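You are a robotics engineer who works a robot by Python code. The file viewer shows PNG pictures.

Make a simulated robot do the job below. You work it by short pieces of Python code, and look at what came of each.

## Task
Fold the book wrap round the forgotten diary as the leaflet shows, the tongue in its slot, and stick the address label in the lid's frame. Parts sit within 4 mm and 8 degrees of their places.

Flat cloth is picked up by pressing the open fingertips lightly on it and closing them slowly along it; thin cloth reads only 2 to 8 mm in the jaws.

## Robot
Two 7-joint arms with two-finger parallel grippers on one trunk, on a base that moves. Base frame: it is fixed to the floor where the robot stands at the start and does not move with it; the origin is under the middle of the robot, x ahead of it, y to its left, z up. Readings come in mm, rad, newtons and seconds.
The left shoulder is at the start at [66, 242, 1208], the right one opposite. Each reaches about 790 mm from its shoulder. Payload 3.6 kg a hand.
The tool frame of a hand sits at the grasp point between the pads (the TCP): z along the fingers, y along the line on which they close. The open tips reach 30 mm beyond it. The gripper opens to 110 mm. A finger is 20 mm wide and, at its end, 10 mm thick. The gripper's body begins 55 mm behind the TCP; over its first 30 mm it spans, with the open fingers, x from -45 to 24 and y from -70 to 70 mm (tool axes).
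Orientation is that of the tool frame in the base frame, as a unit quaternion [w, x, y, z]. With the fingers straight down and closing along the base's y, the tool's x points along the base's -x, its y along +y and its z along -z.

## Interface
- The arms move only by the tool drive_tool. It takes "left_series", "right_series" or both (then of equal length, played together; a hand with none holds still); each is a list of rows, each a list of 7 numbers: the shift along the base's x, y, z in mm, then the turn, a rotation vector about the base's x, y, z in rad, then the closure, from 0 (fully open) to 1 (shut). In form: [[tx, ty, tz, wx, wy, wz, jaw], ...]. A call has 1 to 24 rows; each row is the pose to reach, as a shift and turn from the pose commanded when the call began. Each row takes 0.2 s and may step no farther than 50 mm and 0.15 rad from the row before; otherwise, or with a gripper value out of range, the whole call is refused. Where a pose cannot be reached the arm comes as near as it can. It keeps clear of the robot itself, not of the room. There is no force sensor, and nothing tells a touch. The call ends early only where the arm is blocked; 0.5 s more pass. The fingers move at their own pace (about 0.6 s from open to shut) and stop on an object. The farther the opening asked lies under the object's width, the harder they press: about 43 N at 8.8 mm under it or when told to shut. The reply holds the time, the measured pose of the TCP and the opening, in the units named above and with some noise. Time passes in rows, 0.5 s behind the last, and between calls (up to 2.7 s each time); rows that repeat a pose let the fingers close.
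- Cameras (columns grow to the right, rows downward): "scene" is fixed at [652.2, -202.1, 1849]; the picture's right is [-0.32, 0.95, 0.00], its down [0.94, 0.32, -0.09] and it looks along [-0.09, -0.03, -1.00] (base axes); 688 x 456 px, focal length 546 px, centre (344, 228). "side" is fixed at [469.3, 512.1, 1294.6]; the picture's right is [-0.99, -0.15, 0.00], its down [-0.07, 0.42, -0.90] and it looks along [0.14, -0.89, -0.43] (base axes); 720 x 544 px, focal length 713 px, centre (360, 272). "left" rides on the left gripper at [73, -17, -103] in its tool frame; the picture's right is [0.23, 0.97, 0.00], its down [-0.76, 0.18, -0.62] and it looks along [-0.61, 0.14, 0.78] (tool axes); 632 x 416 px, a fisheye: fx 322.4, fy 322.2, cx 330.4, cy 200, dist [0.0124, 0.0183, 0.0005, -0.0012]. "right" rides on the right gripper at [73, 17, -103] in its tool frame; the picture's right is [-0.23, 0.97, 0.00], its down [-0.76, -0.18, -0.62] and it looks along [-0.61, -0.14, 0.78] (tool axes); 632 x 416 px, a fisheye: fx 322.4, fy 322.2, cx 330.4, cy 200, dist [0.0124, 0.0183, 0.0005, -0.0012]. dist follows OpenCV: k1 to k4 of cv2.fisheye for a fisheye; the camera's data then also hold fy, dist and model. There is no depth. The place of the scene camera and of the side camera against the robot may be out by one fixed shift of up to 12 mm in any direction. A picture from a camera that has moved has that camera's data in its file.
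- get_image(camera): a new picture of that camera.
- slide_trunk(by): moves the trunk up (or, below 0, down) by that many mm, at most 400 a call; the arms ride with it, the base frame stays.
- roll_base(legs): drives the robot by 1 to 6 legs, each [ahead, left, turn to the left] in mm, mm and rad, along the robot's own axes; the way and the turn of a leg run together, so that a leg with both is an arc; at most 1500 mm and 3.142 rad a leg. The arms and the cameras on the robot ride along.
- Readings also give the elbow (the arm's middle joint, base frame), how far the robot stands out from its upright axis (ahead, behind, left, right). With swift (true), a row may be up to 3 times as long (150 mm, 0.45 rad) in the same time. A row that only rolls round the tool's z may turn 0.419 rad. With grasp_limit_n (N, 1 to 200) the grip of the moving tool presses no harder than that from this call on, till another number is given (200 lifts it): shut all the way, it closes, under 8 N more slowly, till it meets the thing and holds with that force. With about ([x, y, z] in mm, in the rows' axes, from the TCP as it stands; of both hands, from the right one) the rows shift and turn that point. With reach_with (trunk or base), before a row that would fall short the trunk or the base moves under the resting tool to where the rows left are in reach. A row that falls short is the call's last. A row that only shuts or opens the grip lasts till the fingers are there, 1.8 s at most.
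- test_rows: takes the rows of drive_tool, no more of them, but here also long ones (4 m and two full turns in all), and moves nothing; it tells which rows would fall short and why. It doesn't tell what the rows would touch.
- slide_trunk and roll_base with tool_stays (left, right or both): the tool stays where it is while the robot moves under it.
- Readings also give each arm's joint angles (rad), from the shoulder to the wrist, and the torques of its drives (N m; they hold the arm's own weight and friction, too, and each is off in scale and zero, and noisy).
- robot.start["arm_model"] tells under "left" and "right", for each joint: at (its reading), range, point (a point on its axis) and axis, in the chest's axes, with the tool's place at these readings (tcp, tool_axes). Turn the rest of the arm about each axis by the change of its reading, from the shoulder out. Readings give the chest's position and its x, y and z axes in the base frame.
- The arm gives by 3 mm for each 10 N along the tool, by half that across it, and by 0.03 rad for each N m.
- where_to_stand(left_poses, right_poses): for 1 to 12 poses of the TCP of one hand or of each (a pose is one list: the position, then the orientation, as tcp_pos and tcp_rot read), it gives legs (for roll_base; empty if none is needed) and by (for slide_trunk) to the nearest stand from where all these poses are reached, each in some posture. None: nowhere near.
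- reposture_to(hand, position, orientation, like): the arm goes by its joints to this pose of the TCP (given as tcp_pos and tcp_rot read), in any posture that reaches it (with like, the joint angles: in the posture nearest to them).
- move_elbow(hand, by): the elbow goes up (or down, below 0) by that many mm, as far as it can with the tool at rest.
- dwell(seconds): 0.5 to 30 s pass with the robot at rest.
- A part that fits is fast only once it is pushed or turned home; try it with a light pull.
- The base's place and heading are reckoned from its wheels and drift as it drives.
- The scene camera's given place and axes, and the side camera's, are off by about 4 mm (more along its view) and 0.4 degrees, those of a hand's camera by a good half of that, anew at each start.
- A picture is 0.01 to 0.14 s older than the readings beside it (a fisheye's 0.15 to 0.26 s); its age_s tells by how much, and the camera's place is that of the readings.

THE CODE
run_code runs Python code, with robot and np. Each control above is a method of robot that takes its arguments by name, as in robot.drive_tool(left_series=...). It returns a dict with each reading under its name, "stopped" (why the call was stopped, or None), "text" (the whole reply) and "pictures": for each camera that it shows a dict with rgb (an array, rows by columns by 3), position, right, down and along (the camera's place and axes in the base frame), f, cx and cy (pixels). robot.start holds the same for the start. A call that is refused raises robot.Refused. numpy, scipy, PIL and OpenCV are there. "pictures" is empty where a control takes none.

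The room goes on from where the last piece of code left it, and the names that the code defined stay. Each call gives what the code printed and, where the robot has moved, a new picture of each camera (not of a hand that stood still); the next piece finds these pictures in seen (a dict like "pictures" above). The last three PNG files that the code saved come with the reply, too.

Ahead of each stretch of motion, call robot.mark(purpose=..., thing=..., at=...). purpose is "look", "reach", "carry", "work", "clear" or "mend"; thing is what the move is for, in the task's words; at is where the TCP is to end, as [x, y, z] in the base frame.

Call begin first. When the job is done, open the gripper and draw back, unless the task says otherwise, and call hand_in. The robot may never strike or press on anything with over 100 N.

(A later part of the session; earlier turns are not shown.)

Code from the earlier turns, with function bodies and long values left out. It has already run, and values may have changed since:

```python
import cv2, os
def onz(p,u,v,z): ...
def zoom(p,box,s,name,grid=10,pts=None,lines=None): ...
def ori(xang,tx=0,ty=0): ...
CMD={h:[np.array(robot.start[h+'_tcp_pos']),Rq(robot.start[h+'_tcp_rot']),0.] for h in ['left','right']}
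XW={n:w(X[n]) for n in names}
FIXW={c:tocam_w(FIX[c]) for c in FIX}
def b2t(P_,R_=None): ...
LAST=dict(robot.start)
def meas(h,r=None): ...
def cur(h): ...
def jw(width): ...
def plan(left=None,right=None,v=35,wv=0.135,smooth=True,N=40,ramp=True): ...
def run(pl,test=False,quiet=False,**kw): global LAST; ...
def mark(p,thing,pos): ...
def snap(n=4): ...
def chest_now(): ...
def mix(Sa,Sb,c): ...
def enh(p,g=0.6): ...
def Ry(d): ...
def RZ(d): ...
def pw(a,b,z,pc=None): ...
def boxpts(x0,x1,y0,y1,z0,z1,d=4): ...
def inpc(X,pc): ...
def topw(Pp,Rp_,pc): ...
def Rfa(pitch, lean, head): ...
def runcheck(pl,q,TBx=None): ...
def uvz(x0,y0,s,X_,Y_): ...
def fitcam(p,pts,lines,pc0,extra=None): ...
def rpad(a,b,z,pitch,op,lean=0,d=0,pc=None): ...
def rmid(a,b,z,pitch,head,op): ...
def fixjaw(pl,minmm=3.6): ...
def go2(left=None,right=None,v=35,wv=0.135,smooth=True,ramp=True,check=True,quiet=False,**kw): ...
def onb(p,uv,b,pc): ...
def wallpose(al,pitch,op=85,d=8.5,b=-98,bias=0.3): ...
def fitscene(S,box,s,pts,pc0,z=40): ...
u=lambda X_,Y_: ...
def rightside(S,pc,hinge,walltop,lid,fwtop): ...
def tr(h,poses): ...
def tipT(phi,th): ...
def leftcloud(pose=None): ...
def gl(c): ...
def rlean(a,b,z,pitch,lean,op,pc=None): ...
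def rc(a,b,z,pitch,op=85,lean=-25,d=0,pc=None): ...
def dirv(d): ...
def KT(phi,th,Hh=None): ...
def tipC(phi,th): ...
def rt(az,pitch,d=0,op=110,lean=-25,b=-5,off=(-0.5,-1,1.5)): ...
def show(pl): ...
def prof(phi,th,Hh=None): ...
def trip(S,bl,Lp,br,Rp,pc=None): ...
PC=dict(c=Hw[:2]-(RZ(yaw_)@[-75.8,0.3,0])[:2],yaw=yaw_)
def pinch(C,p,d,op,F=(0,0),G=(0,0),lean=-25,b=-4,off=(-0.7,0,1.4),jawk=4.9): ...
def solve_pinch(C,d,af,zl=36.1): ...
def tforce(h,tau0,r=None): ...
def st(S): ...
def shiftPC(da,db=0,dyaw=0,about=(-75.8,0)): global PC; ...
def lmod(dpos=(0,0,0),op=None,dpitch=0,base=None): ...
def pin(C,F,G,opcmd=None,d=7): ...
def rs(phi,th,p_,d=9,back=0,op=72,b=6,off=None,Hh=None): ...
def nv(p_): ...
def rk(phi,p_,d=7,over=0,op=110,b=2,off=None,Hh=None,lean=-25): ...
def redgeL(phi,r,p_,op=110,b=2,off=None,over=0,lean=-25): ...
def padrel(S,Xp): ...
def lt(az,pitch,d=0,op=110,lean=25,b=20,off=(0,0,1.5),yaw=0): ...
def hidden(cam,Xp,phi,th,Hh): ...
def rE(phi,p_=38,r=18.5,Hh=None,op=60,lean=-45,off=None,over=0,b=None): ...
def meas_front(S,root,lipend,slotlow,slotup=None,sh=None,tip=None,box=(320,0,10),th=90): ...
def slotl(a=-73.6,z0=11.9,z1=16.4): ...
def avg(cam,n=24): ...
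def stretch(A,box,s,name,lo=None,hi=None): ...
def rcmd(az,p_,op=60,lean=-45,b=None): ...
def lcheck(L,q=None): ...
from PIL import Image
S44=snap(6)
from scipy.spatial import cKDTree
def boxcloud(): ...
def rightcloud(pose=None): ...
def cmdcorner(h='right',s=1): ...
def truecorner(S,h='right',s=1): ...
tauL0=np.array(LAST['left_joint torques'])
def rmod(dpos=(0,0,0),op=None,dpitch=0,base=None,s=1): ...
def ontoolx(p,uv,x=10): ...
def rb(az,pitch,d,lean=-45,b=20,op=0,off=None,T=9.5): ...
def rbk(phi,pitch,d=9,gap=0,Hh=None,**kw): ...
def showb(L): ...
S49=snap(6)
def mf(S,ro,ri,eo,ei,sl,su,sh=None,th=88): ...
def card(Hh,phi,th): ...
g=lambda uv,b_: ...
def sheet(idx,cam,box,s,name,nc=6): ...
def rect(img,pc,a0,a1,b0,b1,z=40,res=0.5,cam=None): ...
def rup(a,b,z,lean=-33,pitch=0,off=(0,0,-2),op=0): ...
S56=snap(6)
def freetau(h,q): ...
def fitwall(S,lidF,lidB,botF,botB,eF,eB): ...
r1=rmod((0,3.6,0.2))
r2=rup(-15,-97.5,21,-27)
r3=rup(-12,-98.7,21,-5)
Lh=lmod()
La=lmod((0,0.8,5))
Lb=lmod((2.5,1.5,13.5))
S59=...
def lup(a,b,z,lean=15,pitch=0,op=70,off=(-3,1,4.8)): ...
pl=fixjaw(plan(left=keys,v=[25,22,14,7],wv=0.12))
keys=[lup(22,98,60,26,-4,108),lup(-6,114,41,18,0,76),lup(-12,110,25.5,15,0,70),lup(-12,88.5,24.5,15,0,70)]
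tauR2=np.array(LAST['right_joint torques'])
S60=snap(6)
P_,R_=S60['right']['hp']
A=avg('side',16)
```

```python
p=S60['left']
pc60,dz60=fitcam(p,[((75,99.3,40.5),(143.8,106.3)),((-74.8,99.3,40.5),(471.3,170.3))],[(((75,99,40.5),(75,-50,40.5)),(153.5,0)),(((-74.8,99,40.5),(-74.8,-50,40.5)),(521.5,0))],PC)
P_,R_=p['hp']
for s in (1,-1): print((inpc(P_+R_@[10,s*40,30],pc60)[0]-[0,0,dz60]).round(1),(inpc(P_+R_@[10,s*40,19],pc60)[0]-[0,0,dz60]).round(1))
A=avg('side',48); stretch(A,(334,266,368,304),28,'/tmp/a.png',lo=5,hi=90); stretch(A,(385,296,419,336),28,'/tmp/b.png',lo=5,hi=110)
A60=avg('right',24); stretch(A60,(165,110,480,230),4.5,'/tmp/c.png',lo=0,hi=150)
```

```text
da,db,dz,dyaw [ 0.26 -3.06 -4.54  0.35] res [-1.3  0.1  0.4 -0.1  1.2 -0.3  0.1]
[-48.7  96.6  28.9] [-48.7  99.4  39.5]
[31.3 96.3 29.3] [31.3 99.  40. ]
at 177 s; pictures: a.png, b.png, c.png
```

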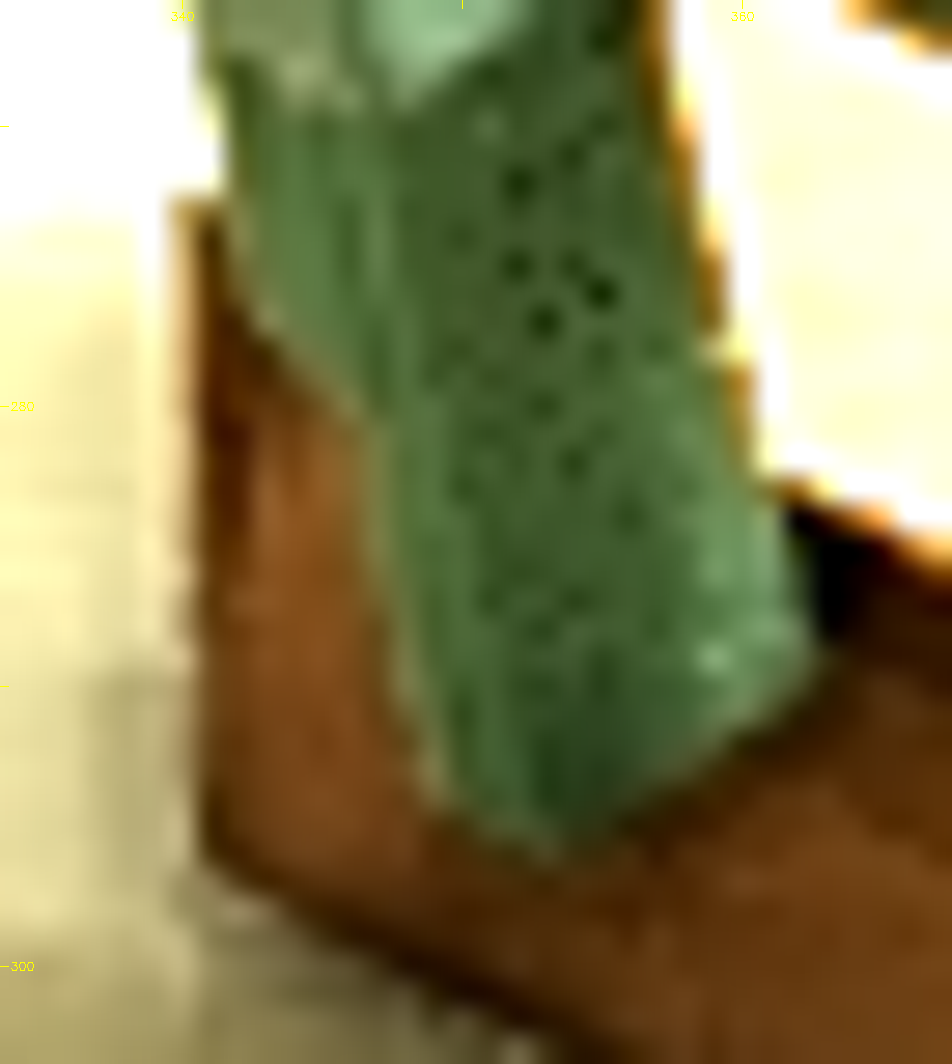

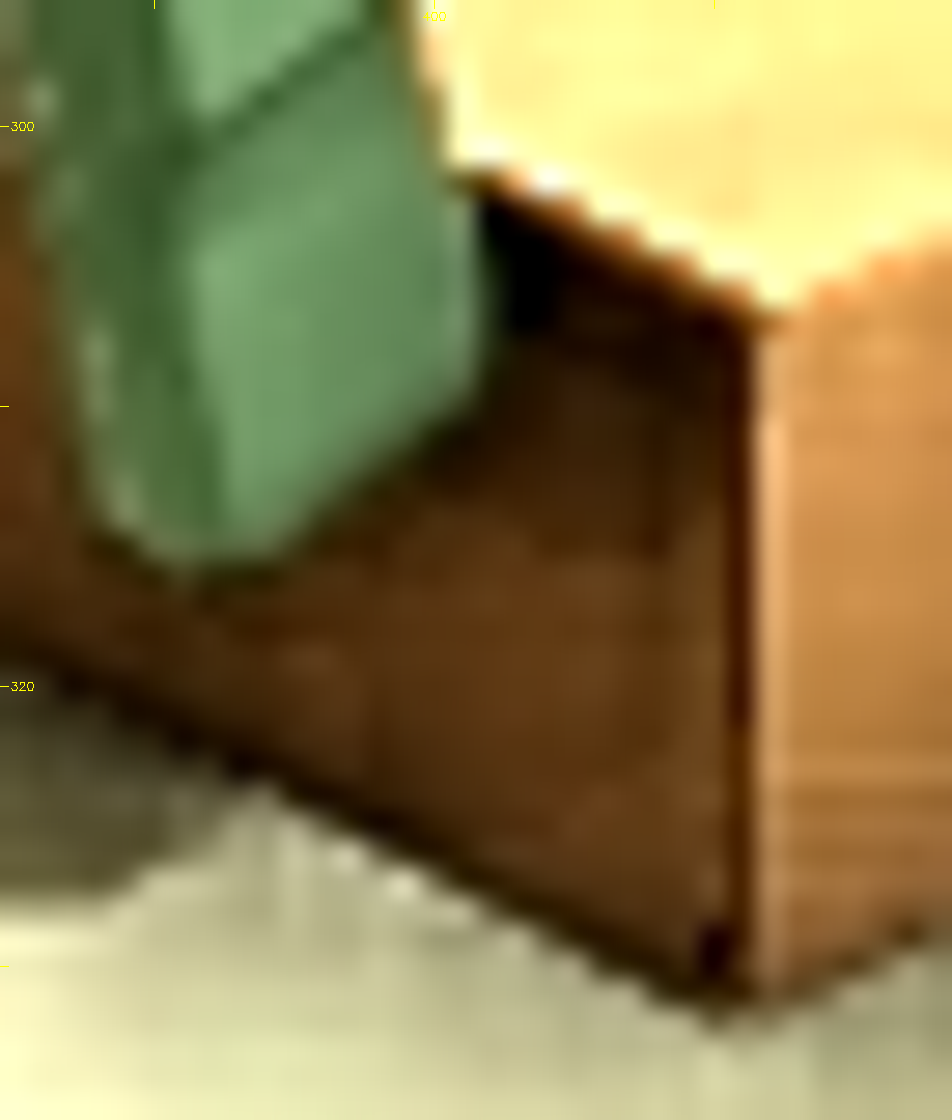

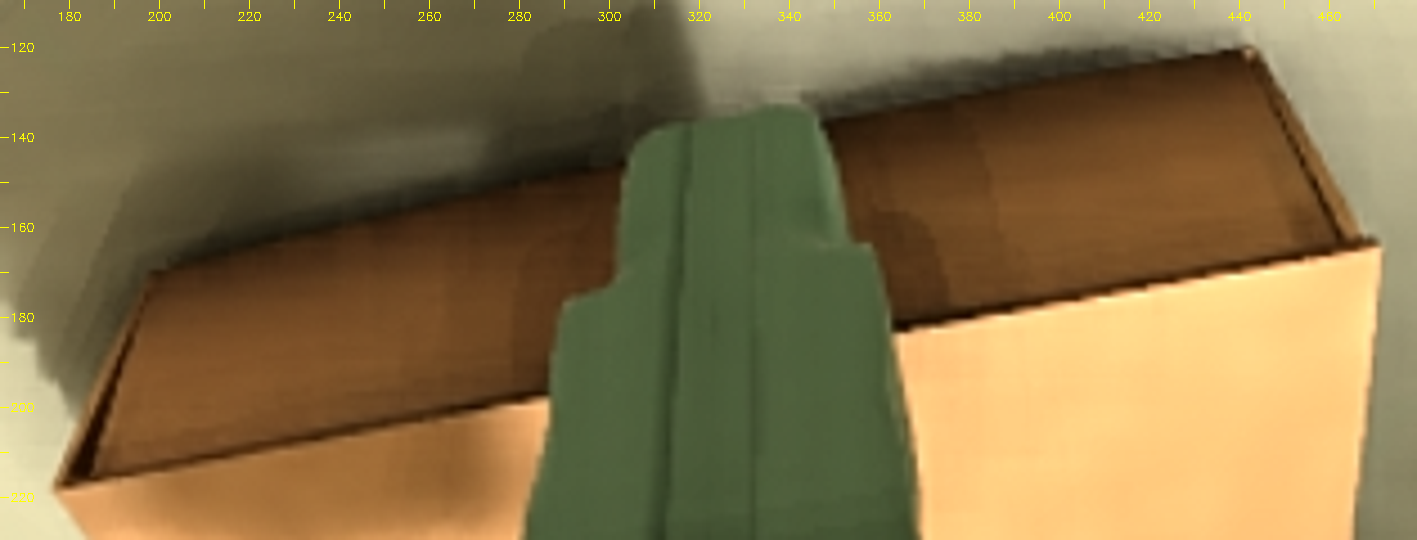

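```python
As=avg('scene',64); As60=As
stretch(As,(155,95,300,245),7,'/tmp/c.png')
Asd=avg('side',48)
stretch(Asd,(60,270,320,540),5,'/tmp/b.png')
from scipy.ndimage import gaussian_filter
def flat(im,s=14,k=12):
    g=im.mean(-1); return np.clip(128+128*k*(gaussian_filter(g,1.0)/gaussian_filter(g,s)-1),0,255).astype('uint8')
PC60=dict(c=PC['c']+RZ(PC['yaw'])[:2,:2]@[0.2,-1.5],yaw=PC['yaw']+0.1)
r1=flat(rect(As,PC60,-90,90,-115,115,z=40.5,res=0.33),k=10); r2=flat(rect(Asd,PC60,-90,90,-115,115,z=40.5,res=0.33,cam=FIXW['side']),k=10)
Image.fromarray(np.hstack([r1,r2])).save('/tmp/a.png')
```

```text
at 177 s; pictures: c.png, b.png, a.png
```

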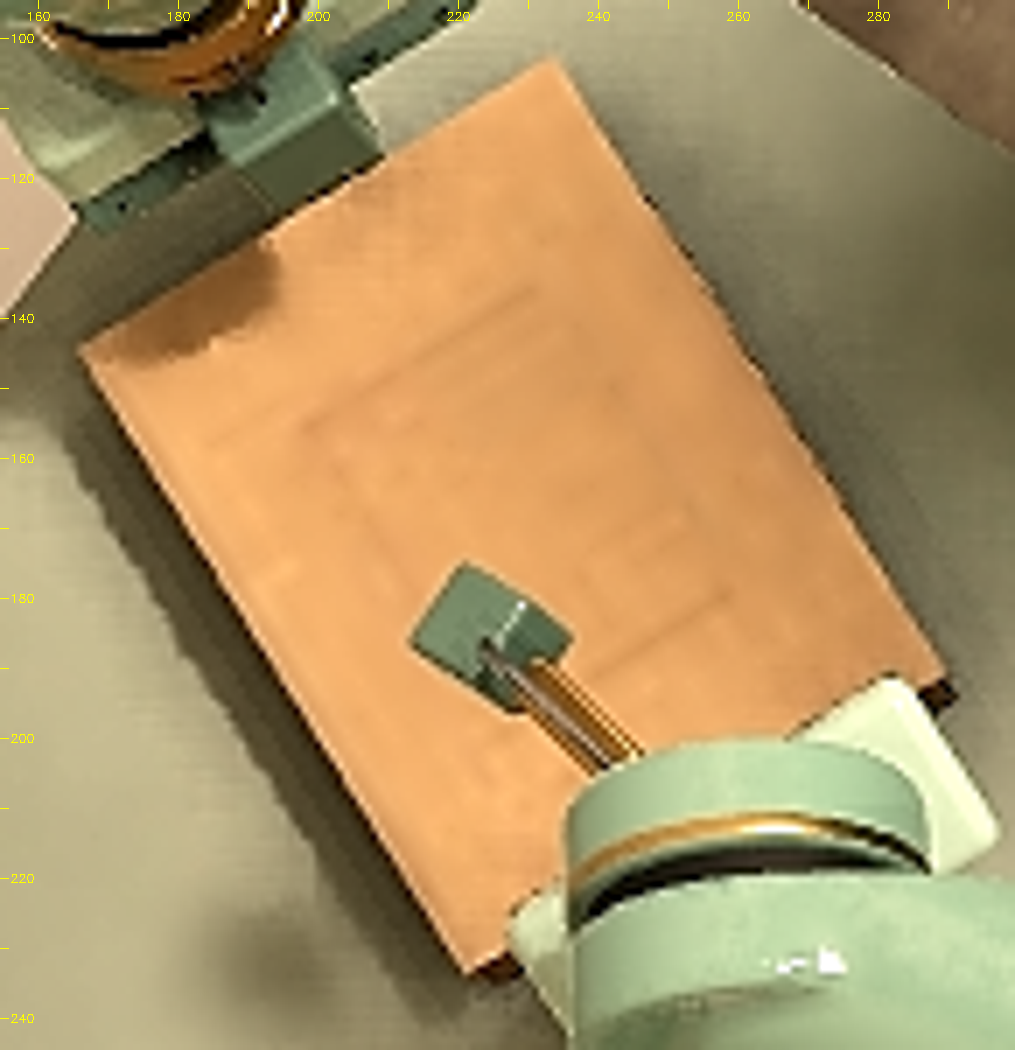

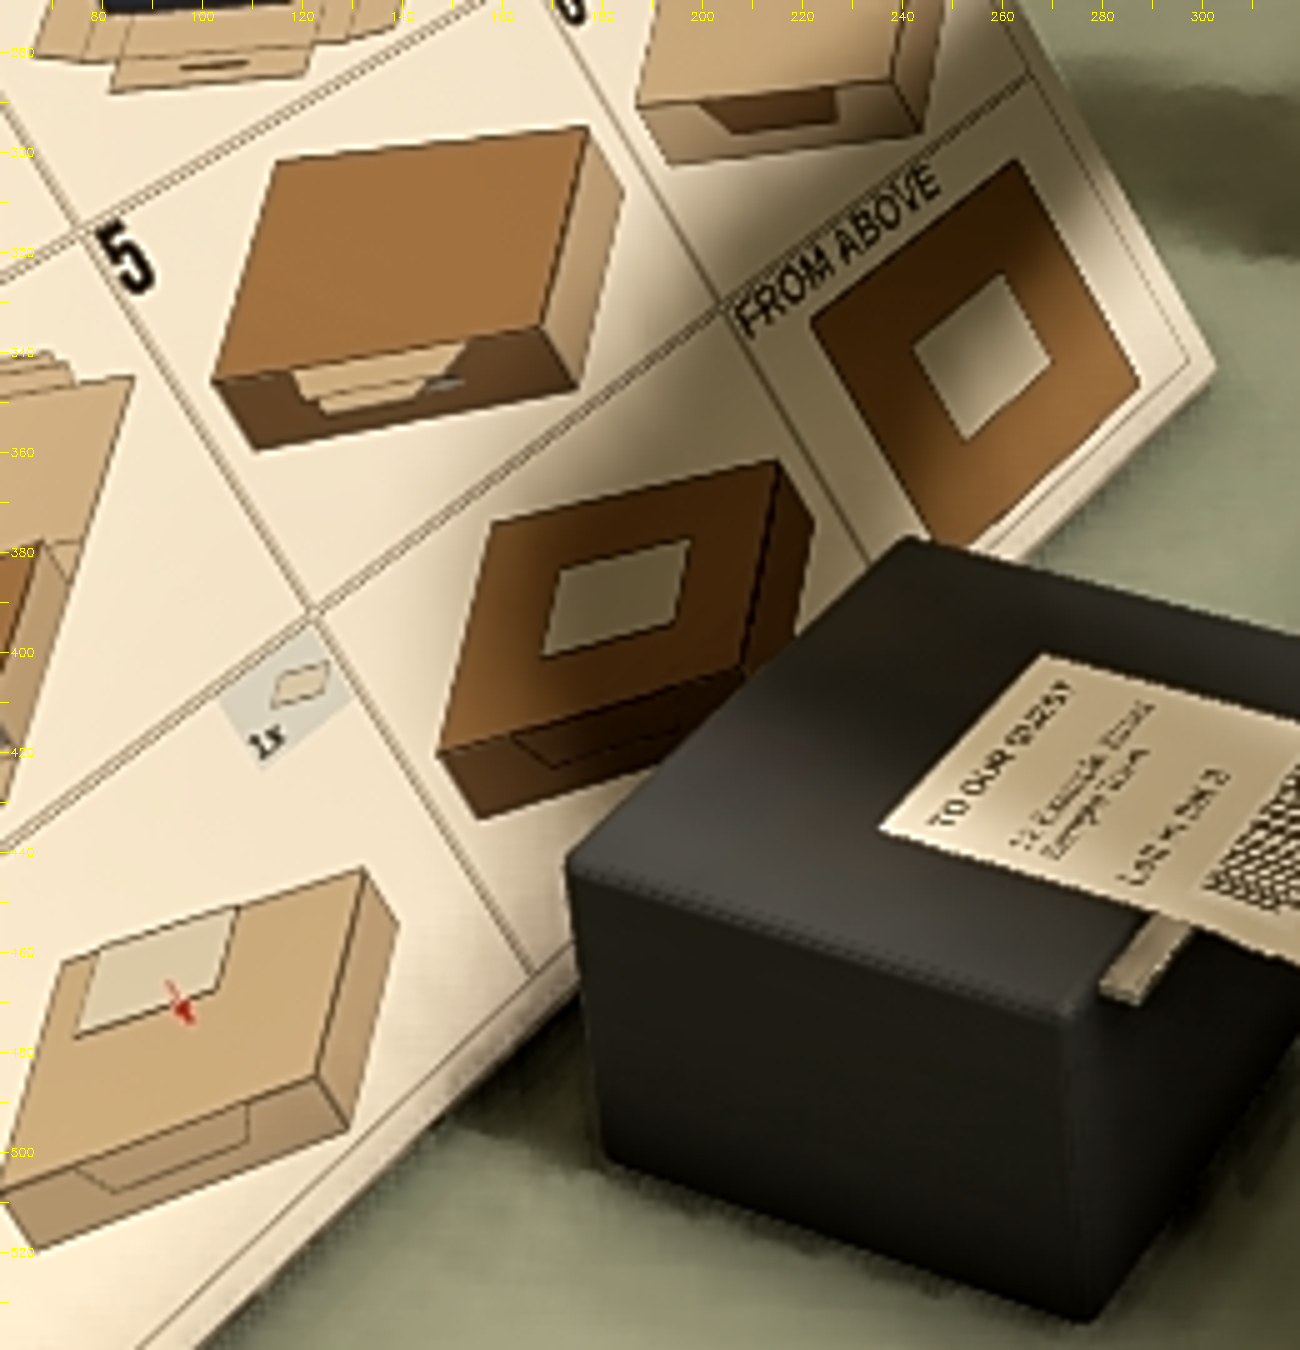

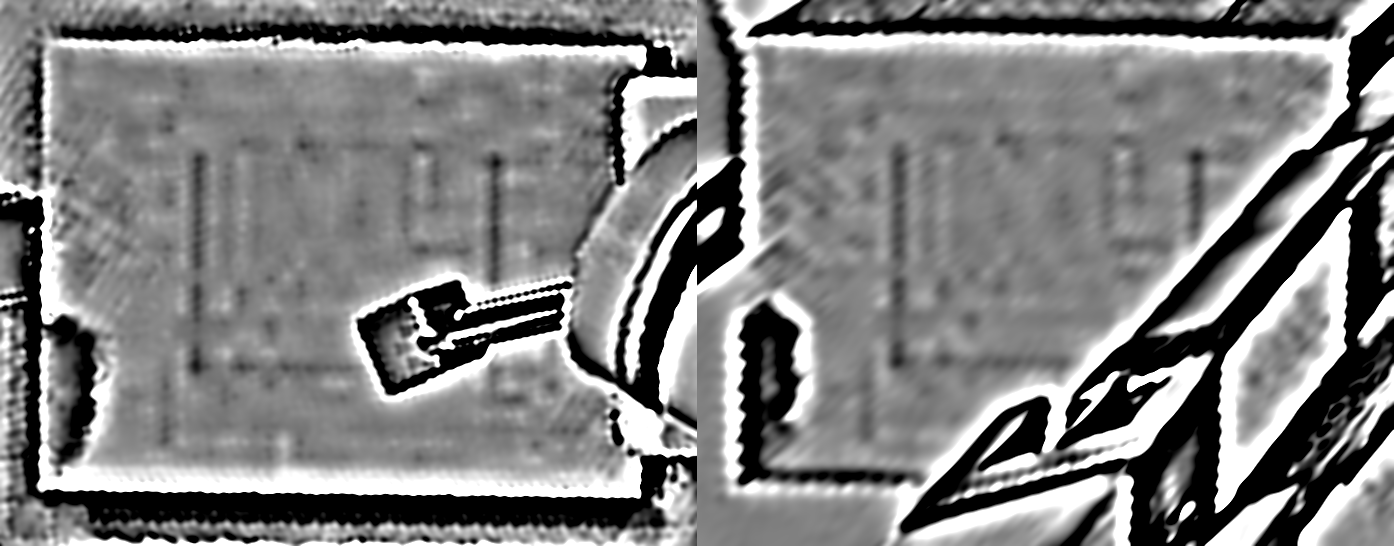

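```python
stretch(S44['side']['rgb'].astype(float),(215,295,295,385),13,'/tmp/a.png')
stretch(As60,(288,278,355,337),16,'/tmp/b.png')
zoom(S49['right'],(0,0,632,416),1,'/tmp/c.png')
stretch(S44['right']['rgb'].astype(float),(275,170,360,230),14,'/tmp/c.png')
```

```text
at 177 s; pictures: a.png, b.png, c.png
```

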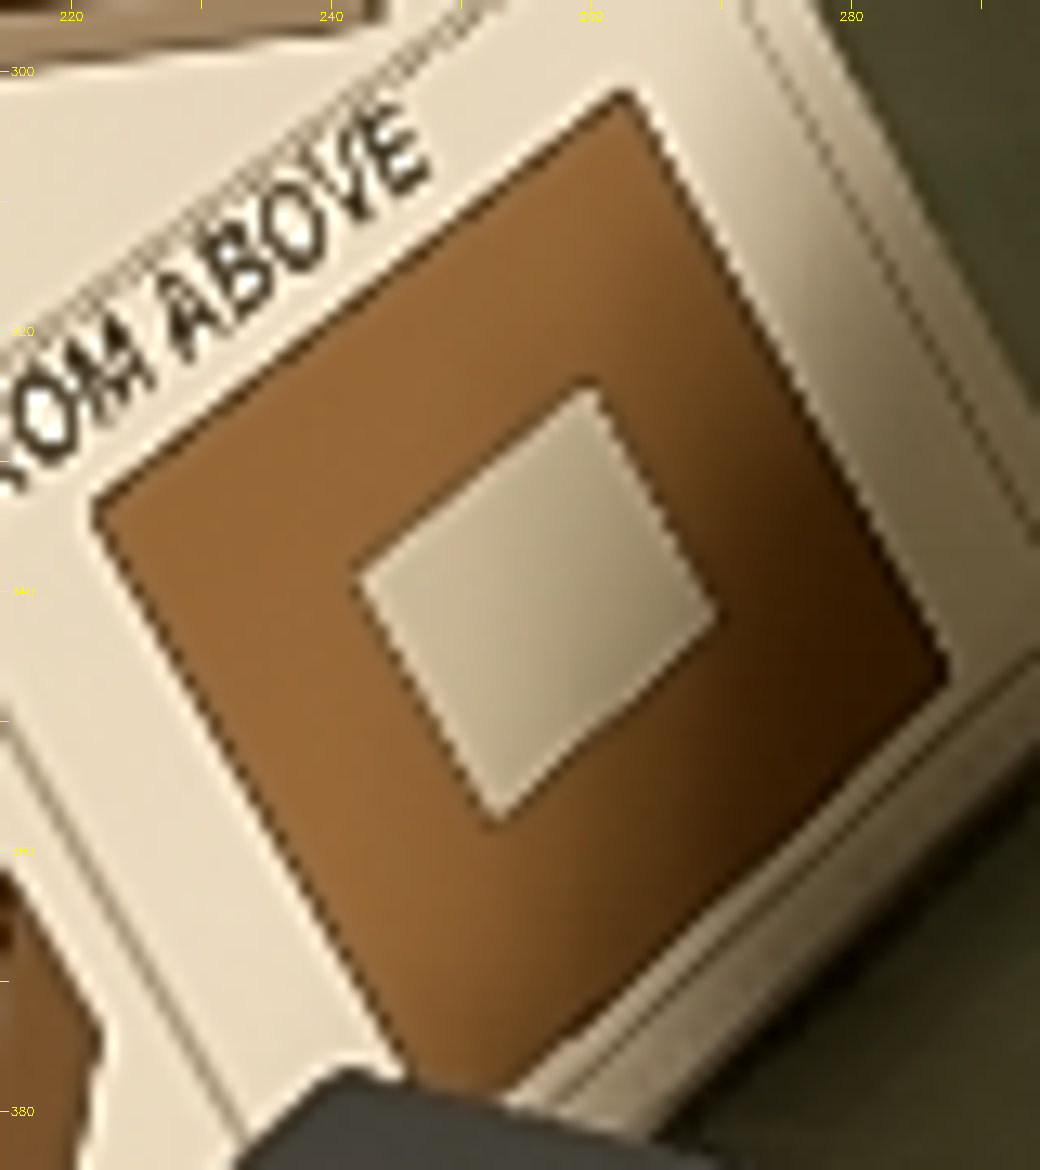

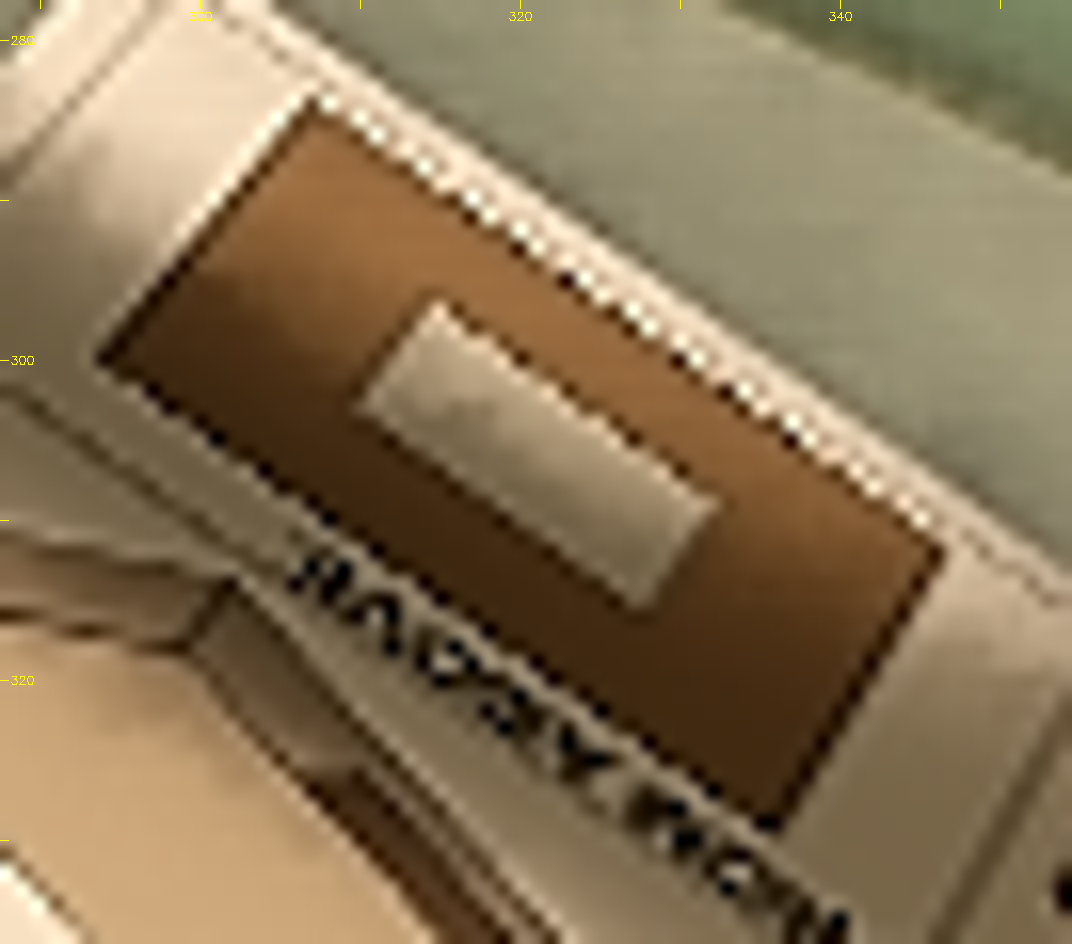

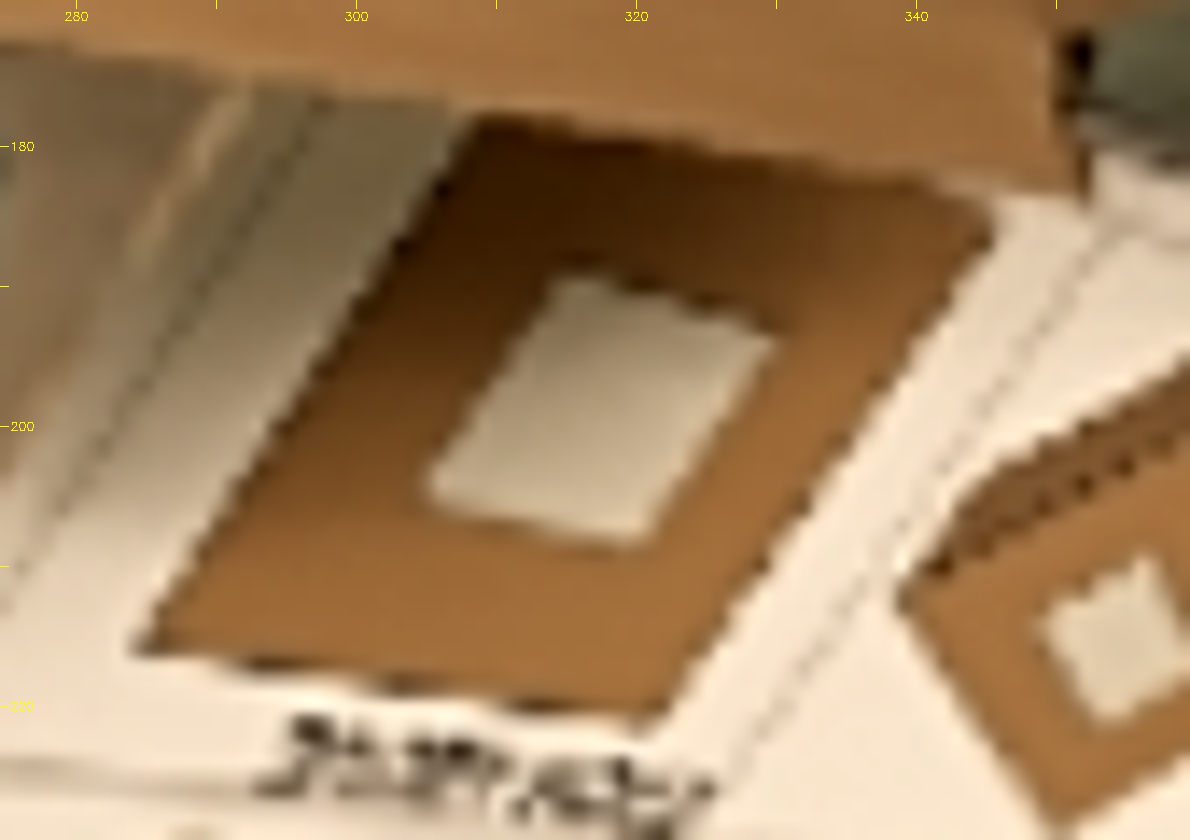

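```python
def inter(p1,p2,p3,p4):
    l1=np.cross([*p1,1],[*p2,1]); l2=np.cross([*p3,1],[*p4,1]); x=np.cross(l1,l2); return x[:2]/x[2]
# side: back-left, back-right, front-right, front-left
FL=inter((92,513),(405,1068),(948,680),(500,1098))
for q4,l4 in [([(92,513),(628,91),(948,680),tuple(FL)],[(351,578),(592,378),(724,617),(497,831)]),
              ([(775,832),(100,360),(313,100),(943,552)],[(645,618),(352,408),(438,293),(724,502)])]:
    Hm=cv2.getPerspectiveTransform(np.float32(q4),np.float32([(75,100),(75,-100),(-75,-100),(-75,100)]))
    X=cv2.perspectiveTransform(np.float32([l4]),Hm)[0]; print(X.round(1).tolist(),X.mean(0).round(1))
print({k:np.round(v,1) for k,v in XW.items()})
Asc=S59['scene']['rgb'].astype(float)
zoom(S59['scene'],(380,245,490,365),9,'/tmp/a.png',pts=np.array([XW[k] for k in ['lNR','lNL','lFR','lFL']]))
zoom(S59['side'],(165,365,365,545),6,'/tmp/b.png',pts=np.array([XW[k] for k in ['lNR','lNL','lFR','lFL']]))
```

```text
[[30.299999237060547, 45.70000076293945], [30.399999618530273, -46.400001525878906], [-29.5, -46.599998474121094], [-31.5, 44.400001525878906]] [-0.1 -0.7]
[[30.799999237060547, 43.900001525878906], [29.600000381469727, -45.29999923706055], [-35.400001525878906, -45.400001525878906], [-33.400001525878906, 44.5]] [-2.1 -0.6]
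{'LB': array([ 73.3, 100.3, 803. ]), 'LF': array([-72.9, 100.2, 803. ]), 'RB': array([ 71.5, -98.5, 803.7]), 'RF': array([ -71.9, -100. ,  803.2]), 'bNL': array([-248.9,  312.5,  817.1]), 'bNR': array([-220.9,  192.2,  814.9]), 'dFL': array([-64.9, 352.4, 847.1]), 'dFR': array([-38.4, 232.4, 847.5]), 'dNL': array([-248.5,  311.8,  848.6]), 'dNR': array([-221.3,  191.8,  847.9]), 'fwL': array([-111.6,   98.4,  802.7]), 'fwR': array([-110.8,  -99.1,  803. ]), 'knot': array([ 20.2,  74.3, 803.1]), 'lFL': array([-91.5, 479.1, 876.7]), 'lFR': array([-89.6, 418.5, 876.5]), 'lNL': array([-181.2,  476. ,  874. ]), 'lNR': array([-179.1,  415.8,  873.4]), 'lfB': array([ 57.5, 186.1, 802.9]), 'lfF': array([-57.2, 184.5, 799.1]), 'lidR': array([261.8, -98.4, 802.2]), 'pFL': array([-98.1, 315.1, 849.1]), 'pFR': array([-87.9, 269.2, 848.8]), 'pNL': array([-202.2,  291.8,  848.7]), 'pNR': array([-191.8,  245.6,  848.7]), 'rfB': array([  59.3, -186.2,  802.2]), 'rfF': array([ -57. , -185.9,  802.9]), 'slL': array([-90. ,  34. , 804.2]), 'slR': array([-89.4, -34.9, 803.1]), 'tNR': array([-254.4, -164.6,  802.2])}
at 177 s; pictures: a.png, b.png
```

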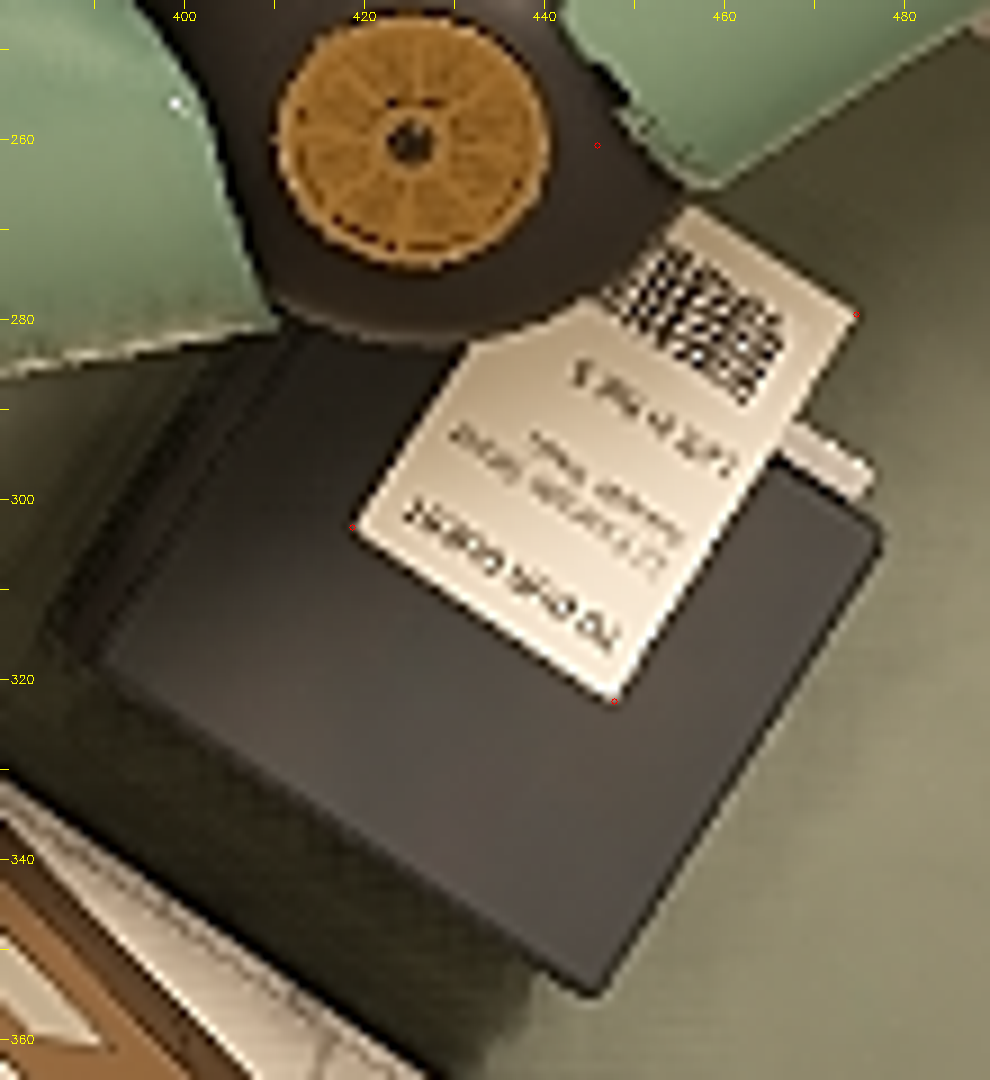

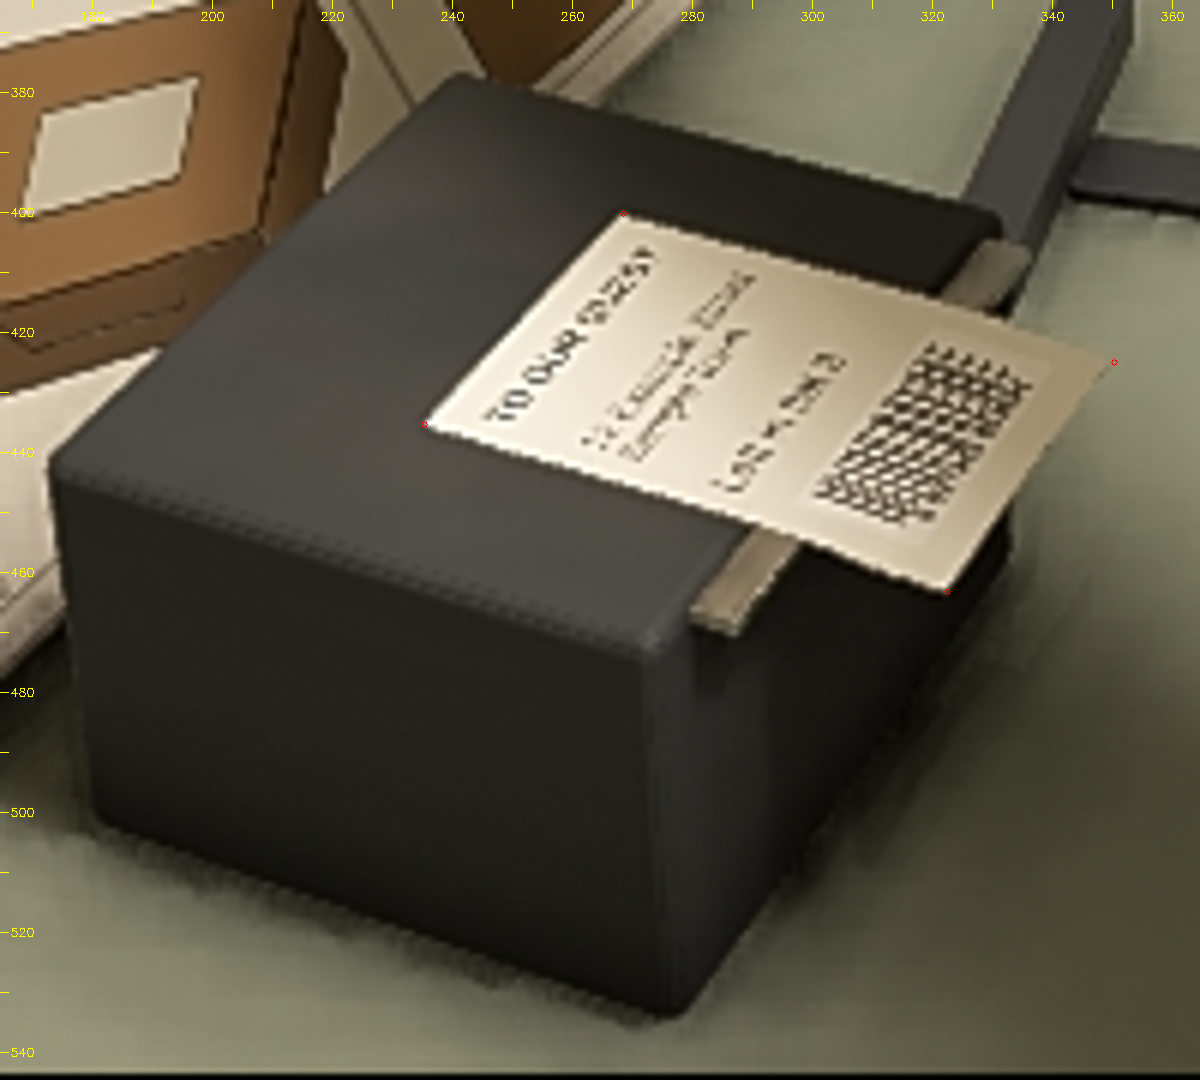

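```python
print('plate front',onz(S59['side'],287.5,469.5,874).round(1),onz(S59['scene'],476.5,297,874).round(1),onz(S59['side'],336,407.5,874).round(1))
PCa=dict(c=PC['c']+RZ(PC['yaw'])[:2,:2]@[0.2,-2.0],yaw=PC['yaw']+0.1); print(PCa)
def carry(h,pc0,pc1,dpos=(0,0,0)):
    P_,R_=cur(h); X=inpc(P_,pc0)[0]+dpos; return (pw(*X,pc1),RZ(pc1['yaw']-pc0['yaw'])@R_,CMD[h][2])
ch=chest_now(); TB=cKDTree(np.array([[0,0,-500.]]))
for f in (0.6,0.8,1.0):
    pc1=dict(c=PCa['c']*(1-f),yaw=PCa['yaw']*(1-f)); print('f',f,pc1)
    Lk=carry('left',PCa,pc1); Rk=carry('right',PCa,pc1); TR=rightcloud(Rk); TL=leftcloud(Lk)
    lcheck([Lk]); runcheck(dict(right=[Rk]),np.array(LAST['right_joint angles']))
    print(tr('right',[Rk])[:200]); 
    Rl=RZ(pc1['yaw'])@ori(270); lcheck([(pw(0,34,67,pc1),Rl,jw(60))])
```

```text
plate front [-157.7  496.3  874. ] [-157.6  495.9  874. ] [-154.5  397.5  874. ]
{'c': array([-88.42,  -7.81]), 'yaw': -21.289999999999996}
f 0.6 {'c': array([-35.37,  -3.12]), 'yaw': -8.515999999999998}
op 70 [ 17. 116.  17.] f-box 529.0 b-box 614 tab 15 87 R 115 leaf 48 81 0.0 [ 1.3   0.26 -1.47  1.12 -2.16  1.4  -0.93] [-138.  408. 1091.]
op 0 [ 60. -86.  22.] f-box 531.1 b-box 614 table 22 106 L 115 0.0 [ 1.46  0.3  -1.71  0.86  2.04 -1.46 -0.81] [-340. -157. 1132.] [ -66. -127. 1044.]
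every row is in reach
op 60 [40. 55. 37.] f-box 538.2 b-box 622 tab 38 123 R 16 leaf 142 173 0.0 [ 1.43 -0.29 -1.59  0.34 -2.19  1.61 -1.19] [-204.  252. 1129.]
f 0.8 {'c': array([-17.68,  -1.56]), 'yaw': -4.257999999999998}
op 70 [ 26. 122.  17.] f-box 529.1 b-box 614 tab 15 87 R 115 leaf 40 75 0.0 [ 1.3   0.26 -1.46  1.09 -2.17  1.39 -0.88] [-138.  408. 1091.]
op 0 [ 84. -77.  22.] f-box 532.6 b-box 614 table 22 106 L 115 0.0 [ 1.44  0.13 -1.66  0.51  2.08 -1.52 -1.04] [-316. -108. 1125.] [ -39. -127. 1044.]
every row is in reach
op 60 [54. 62. 37.] f-box 538.9 b-box 622 tab 38 123 R 16 leaf 134 165 5.3 [ 1.42 -0.34 -1.49  0.19 -2.27  1.59 -1.2 ] [-214.  241. 1131.]
f 1.0 {'c': array([-0., -0.]), 'yaw': -0.0}
op 70 [ 35. 127.  17.] f-box 529.2 b-box 613 tab 15 87 R 115 leaf 33 70 0.0 [ 1.3   0.25 -1.45  1.06 -2.18  1.38 -0.82] [-138.  406. 1091.]
op 0 [108. -67.  22.] f-box 535.1 b-box 614 table 22 106 L 115 13.1 [ 1.42 -0.04 -1.47  0.19  1.93 -1.53 -1.27] [-301.  -60. 1124.] [ -29. -123. 1047.]
right hand would fall short: row 1 (row 1: the arm is stretched; short by 17.0 mm and 0.052 rad; the last pose is in reach with the trunk moved by -150.0 mm; with reach_with the robot looks for a plac
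op 60 [67. 69. 37.] f-box 540.0 b-box 622 tab 38 123 R 16 leaf 127 154 12.0 [ 1.42 -0.32 -1.47  0.19 -2.27  1.56 -1.14] [-210.  245. 1132.]
at 177 s; pictures: scene, side
```

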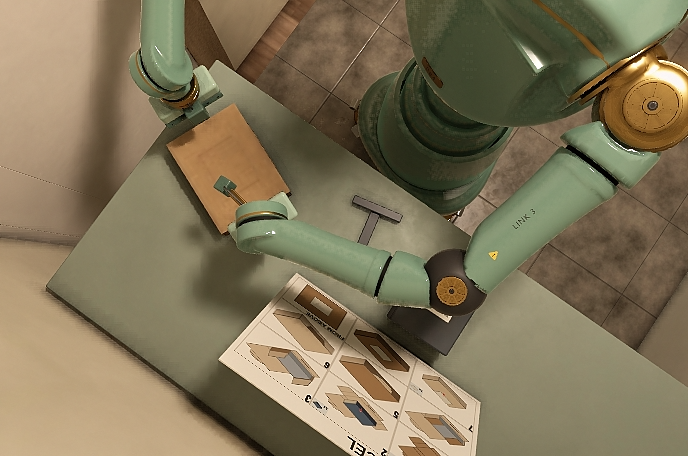

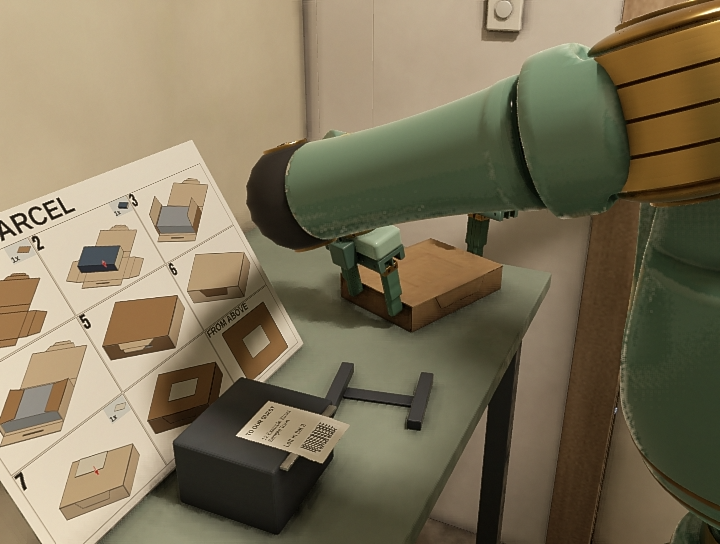

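```python
def carry2(h,pc0,pc1,dpos=(0,0,0),dp=0):
    P_,R_=cur(h); Rp=RZ(-pc0['yaw'])@R_; X=inpc(P_,pc0)[0]+dpos; piv=X+Rp@[-10,0,15]; R2=Ry(-dp)@Rp
    return (*topw(piv-R2@[-10,0,15],R2,pc1),CMD[h][2])
Ls=[];Rs=[]
for f in (0.08,0.3,0.55,0.8,1.0):
    pc1=dict(c=PCa['c']*(1-f)+np.array([1.5,0])*f,yaw=PCa['yaw']*(1-f))
    Ls.append(carry2('left',PCa,pc1,(0,-0.5,0))); Rs.append(carry2('right',PCa,pc1,(0,2,0),dp=14*f))
pl=plan(left=Ls,right=Rs,v=16,wv=0.07)
lcheck(pl['left']); runcheck(pl,np.array(LAST['right_joint angles'])); run(pl,test=True)
pc0=dict(c=np.zeros(2),yaw=0.)
for ln in (15,20,25):
    Rl=Rfa(0,ln,270); lcheck([(pw(0,34,37,pc0)-Rl@[0,0,30],Rl,jw(60))])
    Rl=RZ(90)@Rfa(0,ln,270); lcheck([(np.array([-170,446,873.])-Rl@[0,0,30],Rl,jw(80))],q=np.array([0.9,0.7,-1.4,1.9,-2.0,1.2,-1.8]))
```

```text
op 70 [-7. 99. 17.] f-box 526.0 b-box 610 tab 15 87 R 95 leaf 76 100 0.0 [ 1.31  0.25 -1.5   1.16 -2.13  1.42 -1.08] [-138.  404. 1092.]
op 70 [ -1. 103.  17.] f-box 527.5 b-box 611 tab 15 87 R 98 leaf 69 95 0.0 [ 1.31  0.25 -1.5   1.15 -2.14  1.42 -1.05] [-138.  405. 1092.]
op 70 [  4. 107.  17.] f-box 528.4 b-box 612 tab 15 87 R 101 leaf 63 90 0.0 [ 1.31  0.26 -1.49  1.14 -2.14  1.41 -1.02] [-138.  406. 1091.]
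op 70 [ 10. 111.  17.] f-box 528.6 b-box 613 tab 15 87 R 103 leaf 56 86 0.0 [ 1.3   0.26 -1.48  1.13 -2.15  1.41 -0.98] [-138.  407. 1091.]
op 70 [ 16. 115.  17.] f-box 528.8 b-box 613 tab 15 87 R 106 leaf 50 82 0.0 [ 1.3   0.26 -1.47  1.11 -2.16  1.4  -0.95] [-138.  407. 1091.]
op 70 [ 22. 119.  17.] f-box 529.0 b-box 614 tab 15 87 R 109 leaf 45 78 0.0 [ 1.3   0.26 -1.46  1.1  -2.16  1.4  -0.92] [-138.  407. 1091.]
op 70 [ 28. 122.  17.] f-box 529.1 b-box 614 tab 15 87 R 111 leaf 40 74 0.0 [ 1.3   0.26 -1.46  1.08 -2.17  1.39 -0.88] [-138.  406. 1091.]
op 70 [ 34. 125.  17.] f-box 529.2 b-box 613 tab 15 87 R 113 leaf 35 70 0.0 [ 1.3   0.25 -1.45  1.06 -2.18  1.39 -0.85] [-138.  405. 1091.]
op 70 [ 37. 127.  17.] f-box 529.2 b-box 613 tab 15 87 R 115 leaf 33 69 0.0 [ 1.3   0.25 -1.45  1.05 -2.18  1.38 -0.83] [-139.  405. 1091.]
op 0 [  -5. -106.   22.] f-box 531.8 b-box 615 table 22 105 L 144 0.0 [ 1.52  0.56 -1.82  1.38  1.9  -1.33 -0.37] [-390. -222. 1150.] [-141. -120. 1044.]
op 0 [  10. -101.   22.] f-box 530.6 b-box 613 table 22 102 L 137 0.0 [ 1.51  0.53 -1.8   1.33  1.89 -1.32 -0.44] [-383. -215. 1147.] [-131. -119. 1044.]
op 0 [ 26. -96.  22.] f-box 529.8 b-box 611 table 22 100 L 131 0.0 [ 1.5   0.5  -1.79  1.26  1.88 -1.31 -0.52] [-376. -207. 1144.] [-119. -119. 1044.]
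op 0 [ 42. -91.  22.] f-box 529.4 b-box 608 table 21 98 L 125 0.0 [ 1.49  0.46 -1.77  1.19  1.87 -1.29 -0.61] [-369. -198. 1141.] [-109. -120. 1043.]
op 0 [ 58. -85.  22.] f-box 529.6 b-box 605 table 21 96 L 121 0.0 [ 1.48  0.42 -1.75  1.12  1.86 -1.27 -0.7 ] [-362. -189. 1137.] [ -98. -120. 1042.]
op 0 [ 73. -79.  22.] f-box 530.2 b-box 602 table 21 93 L 117 0.0 [ 1.46  0.38 -1.72  1.04  1.86 -1.25 -0.8 ] [-355. -179. 1133.] [ -87. -121. 1041.]
op 0 [ 89. -73.  22.] f-box 531.2 b-box 599 table 21 91 L 115 0.0 [ 1.45  0.34 -1.7   0.95  1.86 -1.23 -0.9 ] [-348. -167. 1129.] [ -76. -122. 1040.]
op 0 [104. -67.  23.] f-box 532.8 b-box 596 table 21 88 L 113 0.0 [ 1.44  0.29 -1.67  0.84  1.87 -1.21 -1.02] [-340. -153. 1125.] [ -65. -124. 1039.]
op 0 [112. -63.  23.] f-box 533.7 b-box 595 table 20 87 L 112 0.0 [ 1.43  0.26 -1.65  0.78  1.87 -1.2  -1.09] [-336. -146. 1123.] [ -60. -125. 1038.]
test 9 rows: every row is in reach
op 60 [67. 69. 37.] f-box 538.9 b-box 617 tab 35 108 R 52 leaf 94 110 0.0 [ 1.37 -0.01 -1.45  0.7  -2.14  1.39 -0.92] [-158.  327. 1110.]
op 80 [-241.  391.   70.] f-box 701.6 b-box 760 tab 68 141 R 457 leaf 199 263 12.6 [ 0.64  1.38 -1.03  2.49 -2.82  1.67  1.  ] [-266.  723. 1141.]
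op 60 [67. 69. 37.] f-box 538.0 b-box 612 tab 35 102 R 65 leaf 82 96 0.0 [ 1.33  0.07 -1.4   0.82 -2.14  1.32 -0.89] [-151.  350. 1099.]
op 80 [-241.  391.   70.] f-box 700.9 b-box 756 tab 68 135 R 458 leaf 212 263 23.6 [ 1.56  1.37 -2.06  2.49 -2.84  1.5   1.25] [-238.  711. 1181.]
op 60 [67. 69. 37.] f-box 537.2 b-box 607 tab 34 96 R 78 leaf 71 84 0.0 [ 1.29  0.13 -1.35  0.91 -2.12  1.24 -0.87] [-149.  371. 1088.]
op 80 [-241.  391.   70.] f-box 700.2 b-box 752 tab 67 129 R 460 leaf 225 264 35.0 [ 1.99  1.26 -2.55  2.49 -2.84  1.38  1.45] [-214.  693. 1216.]
at 177 s; pictures: scene, side
```

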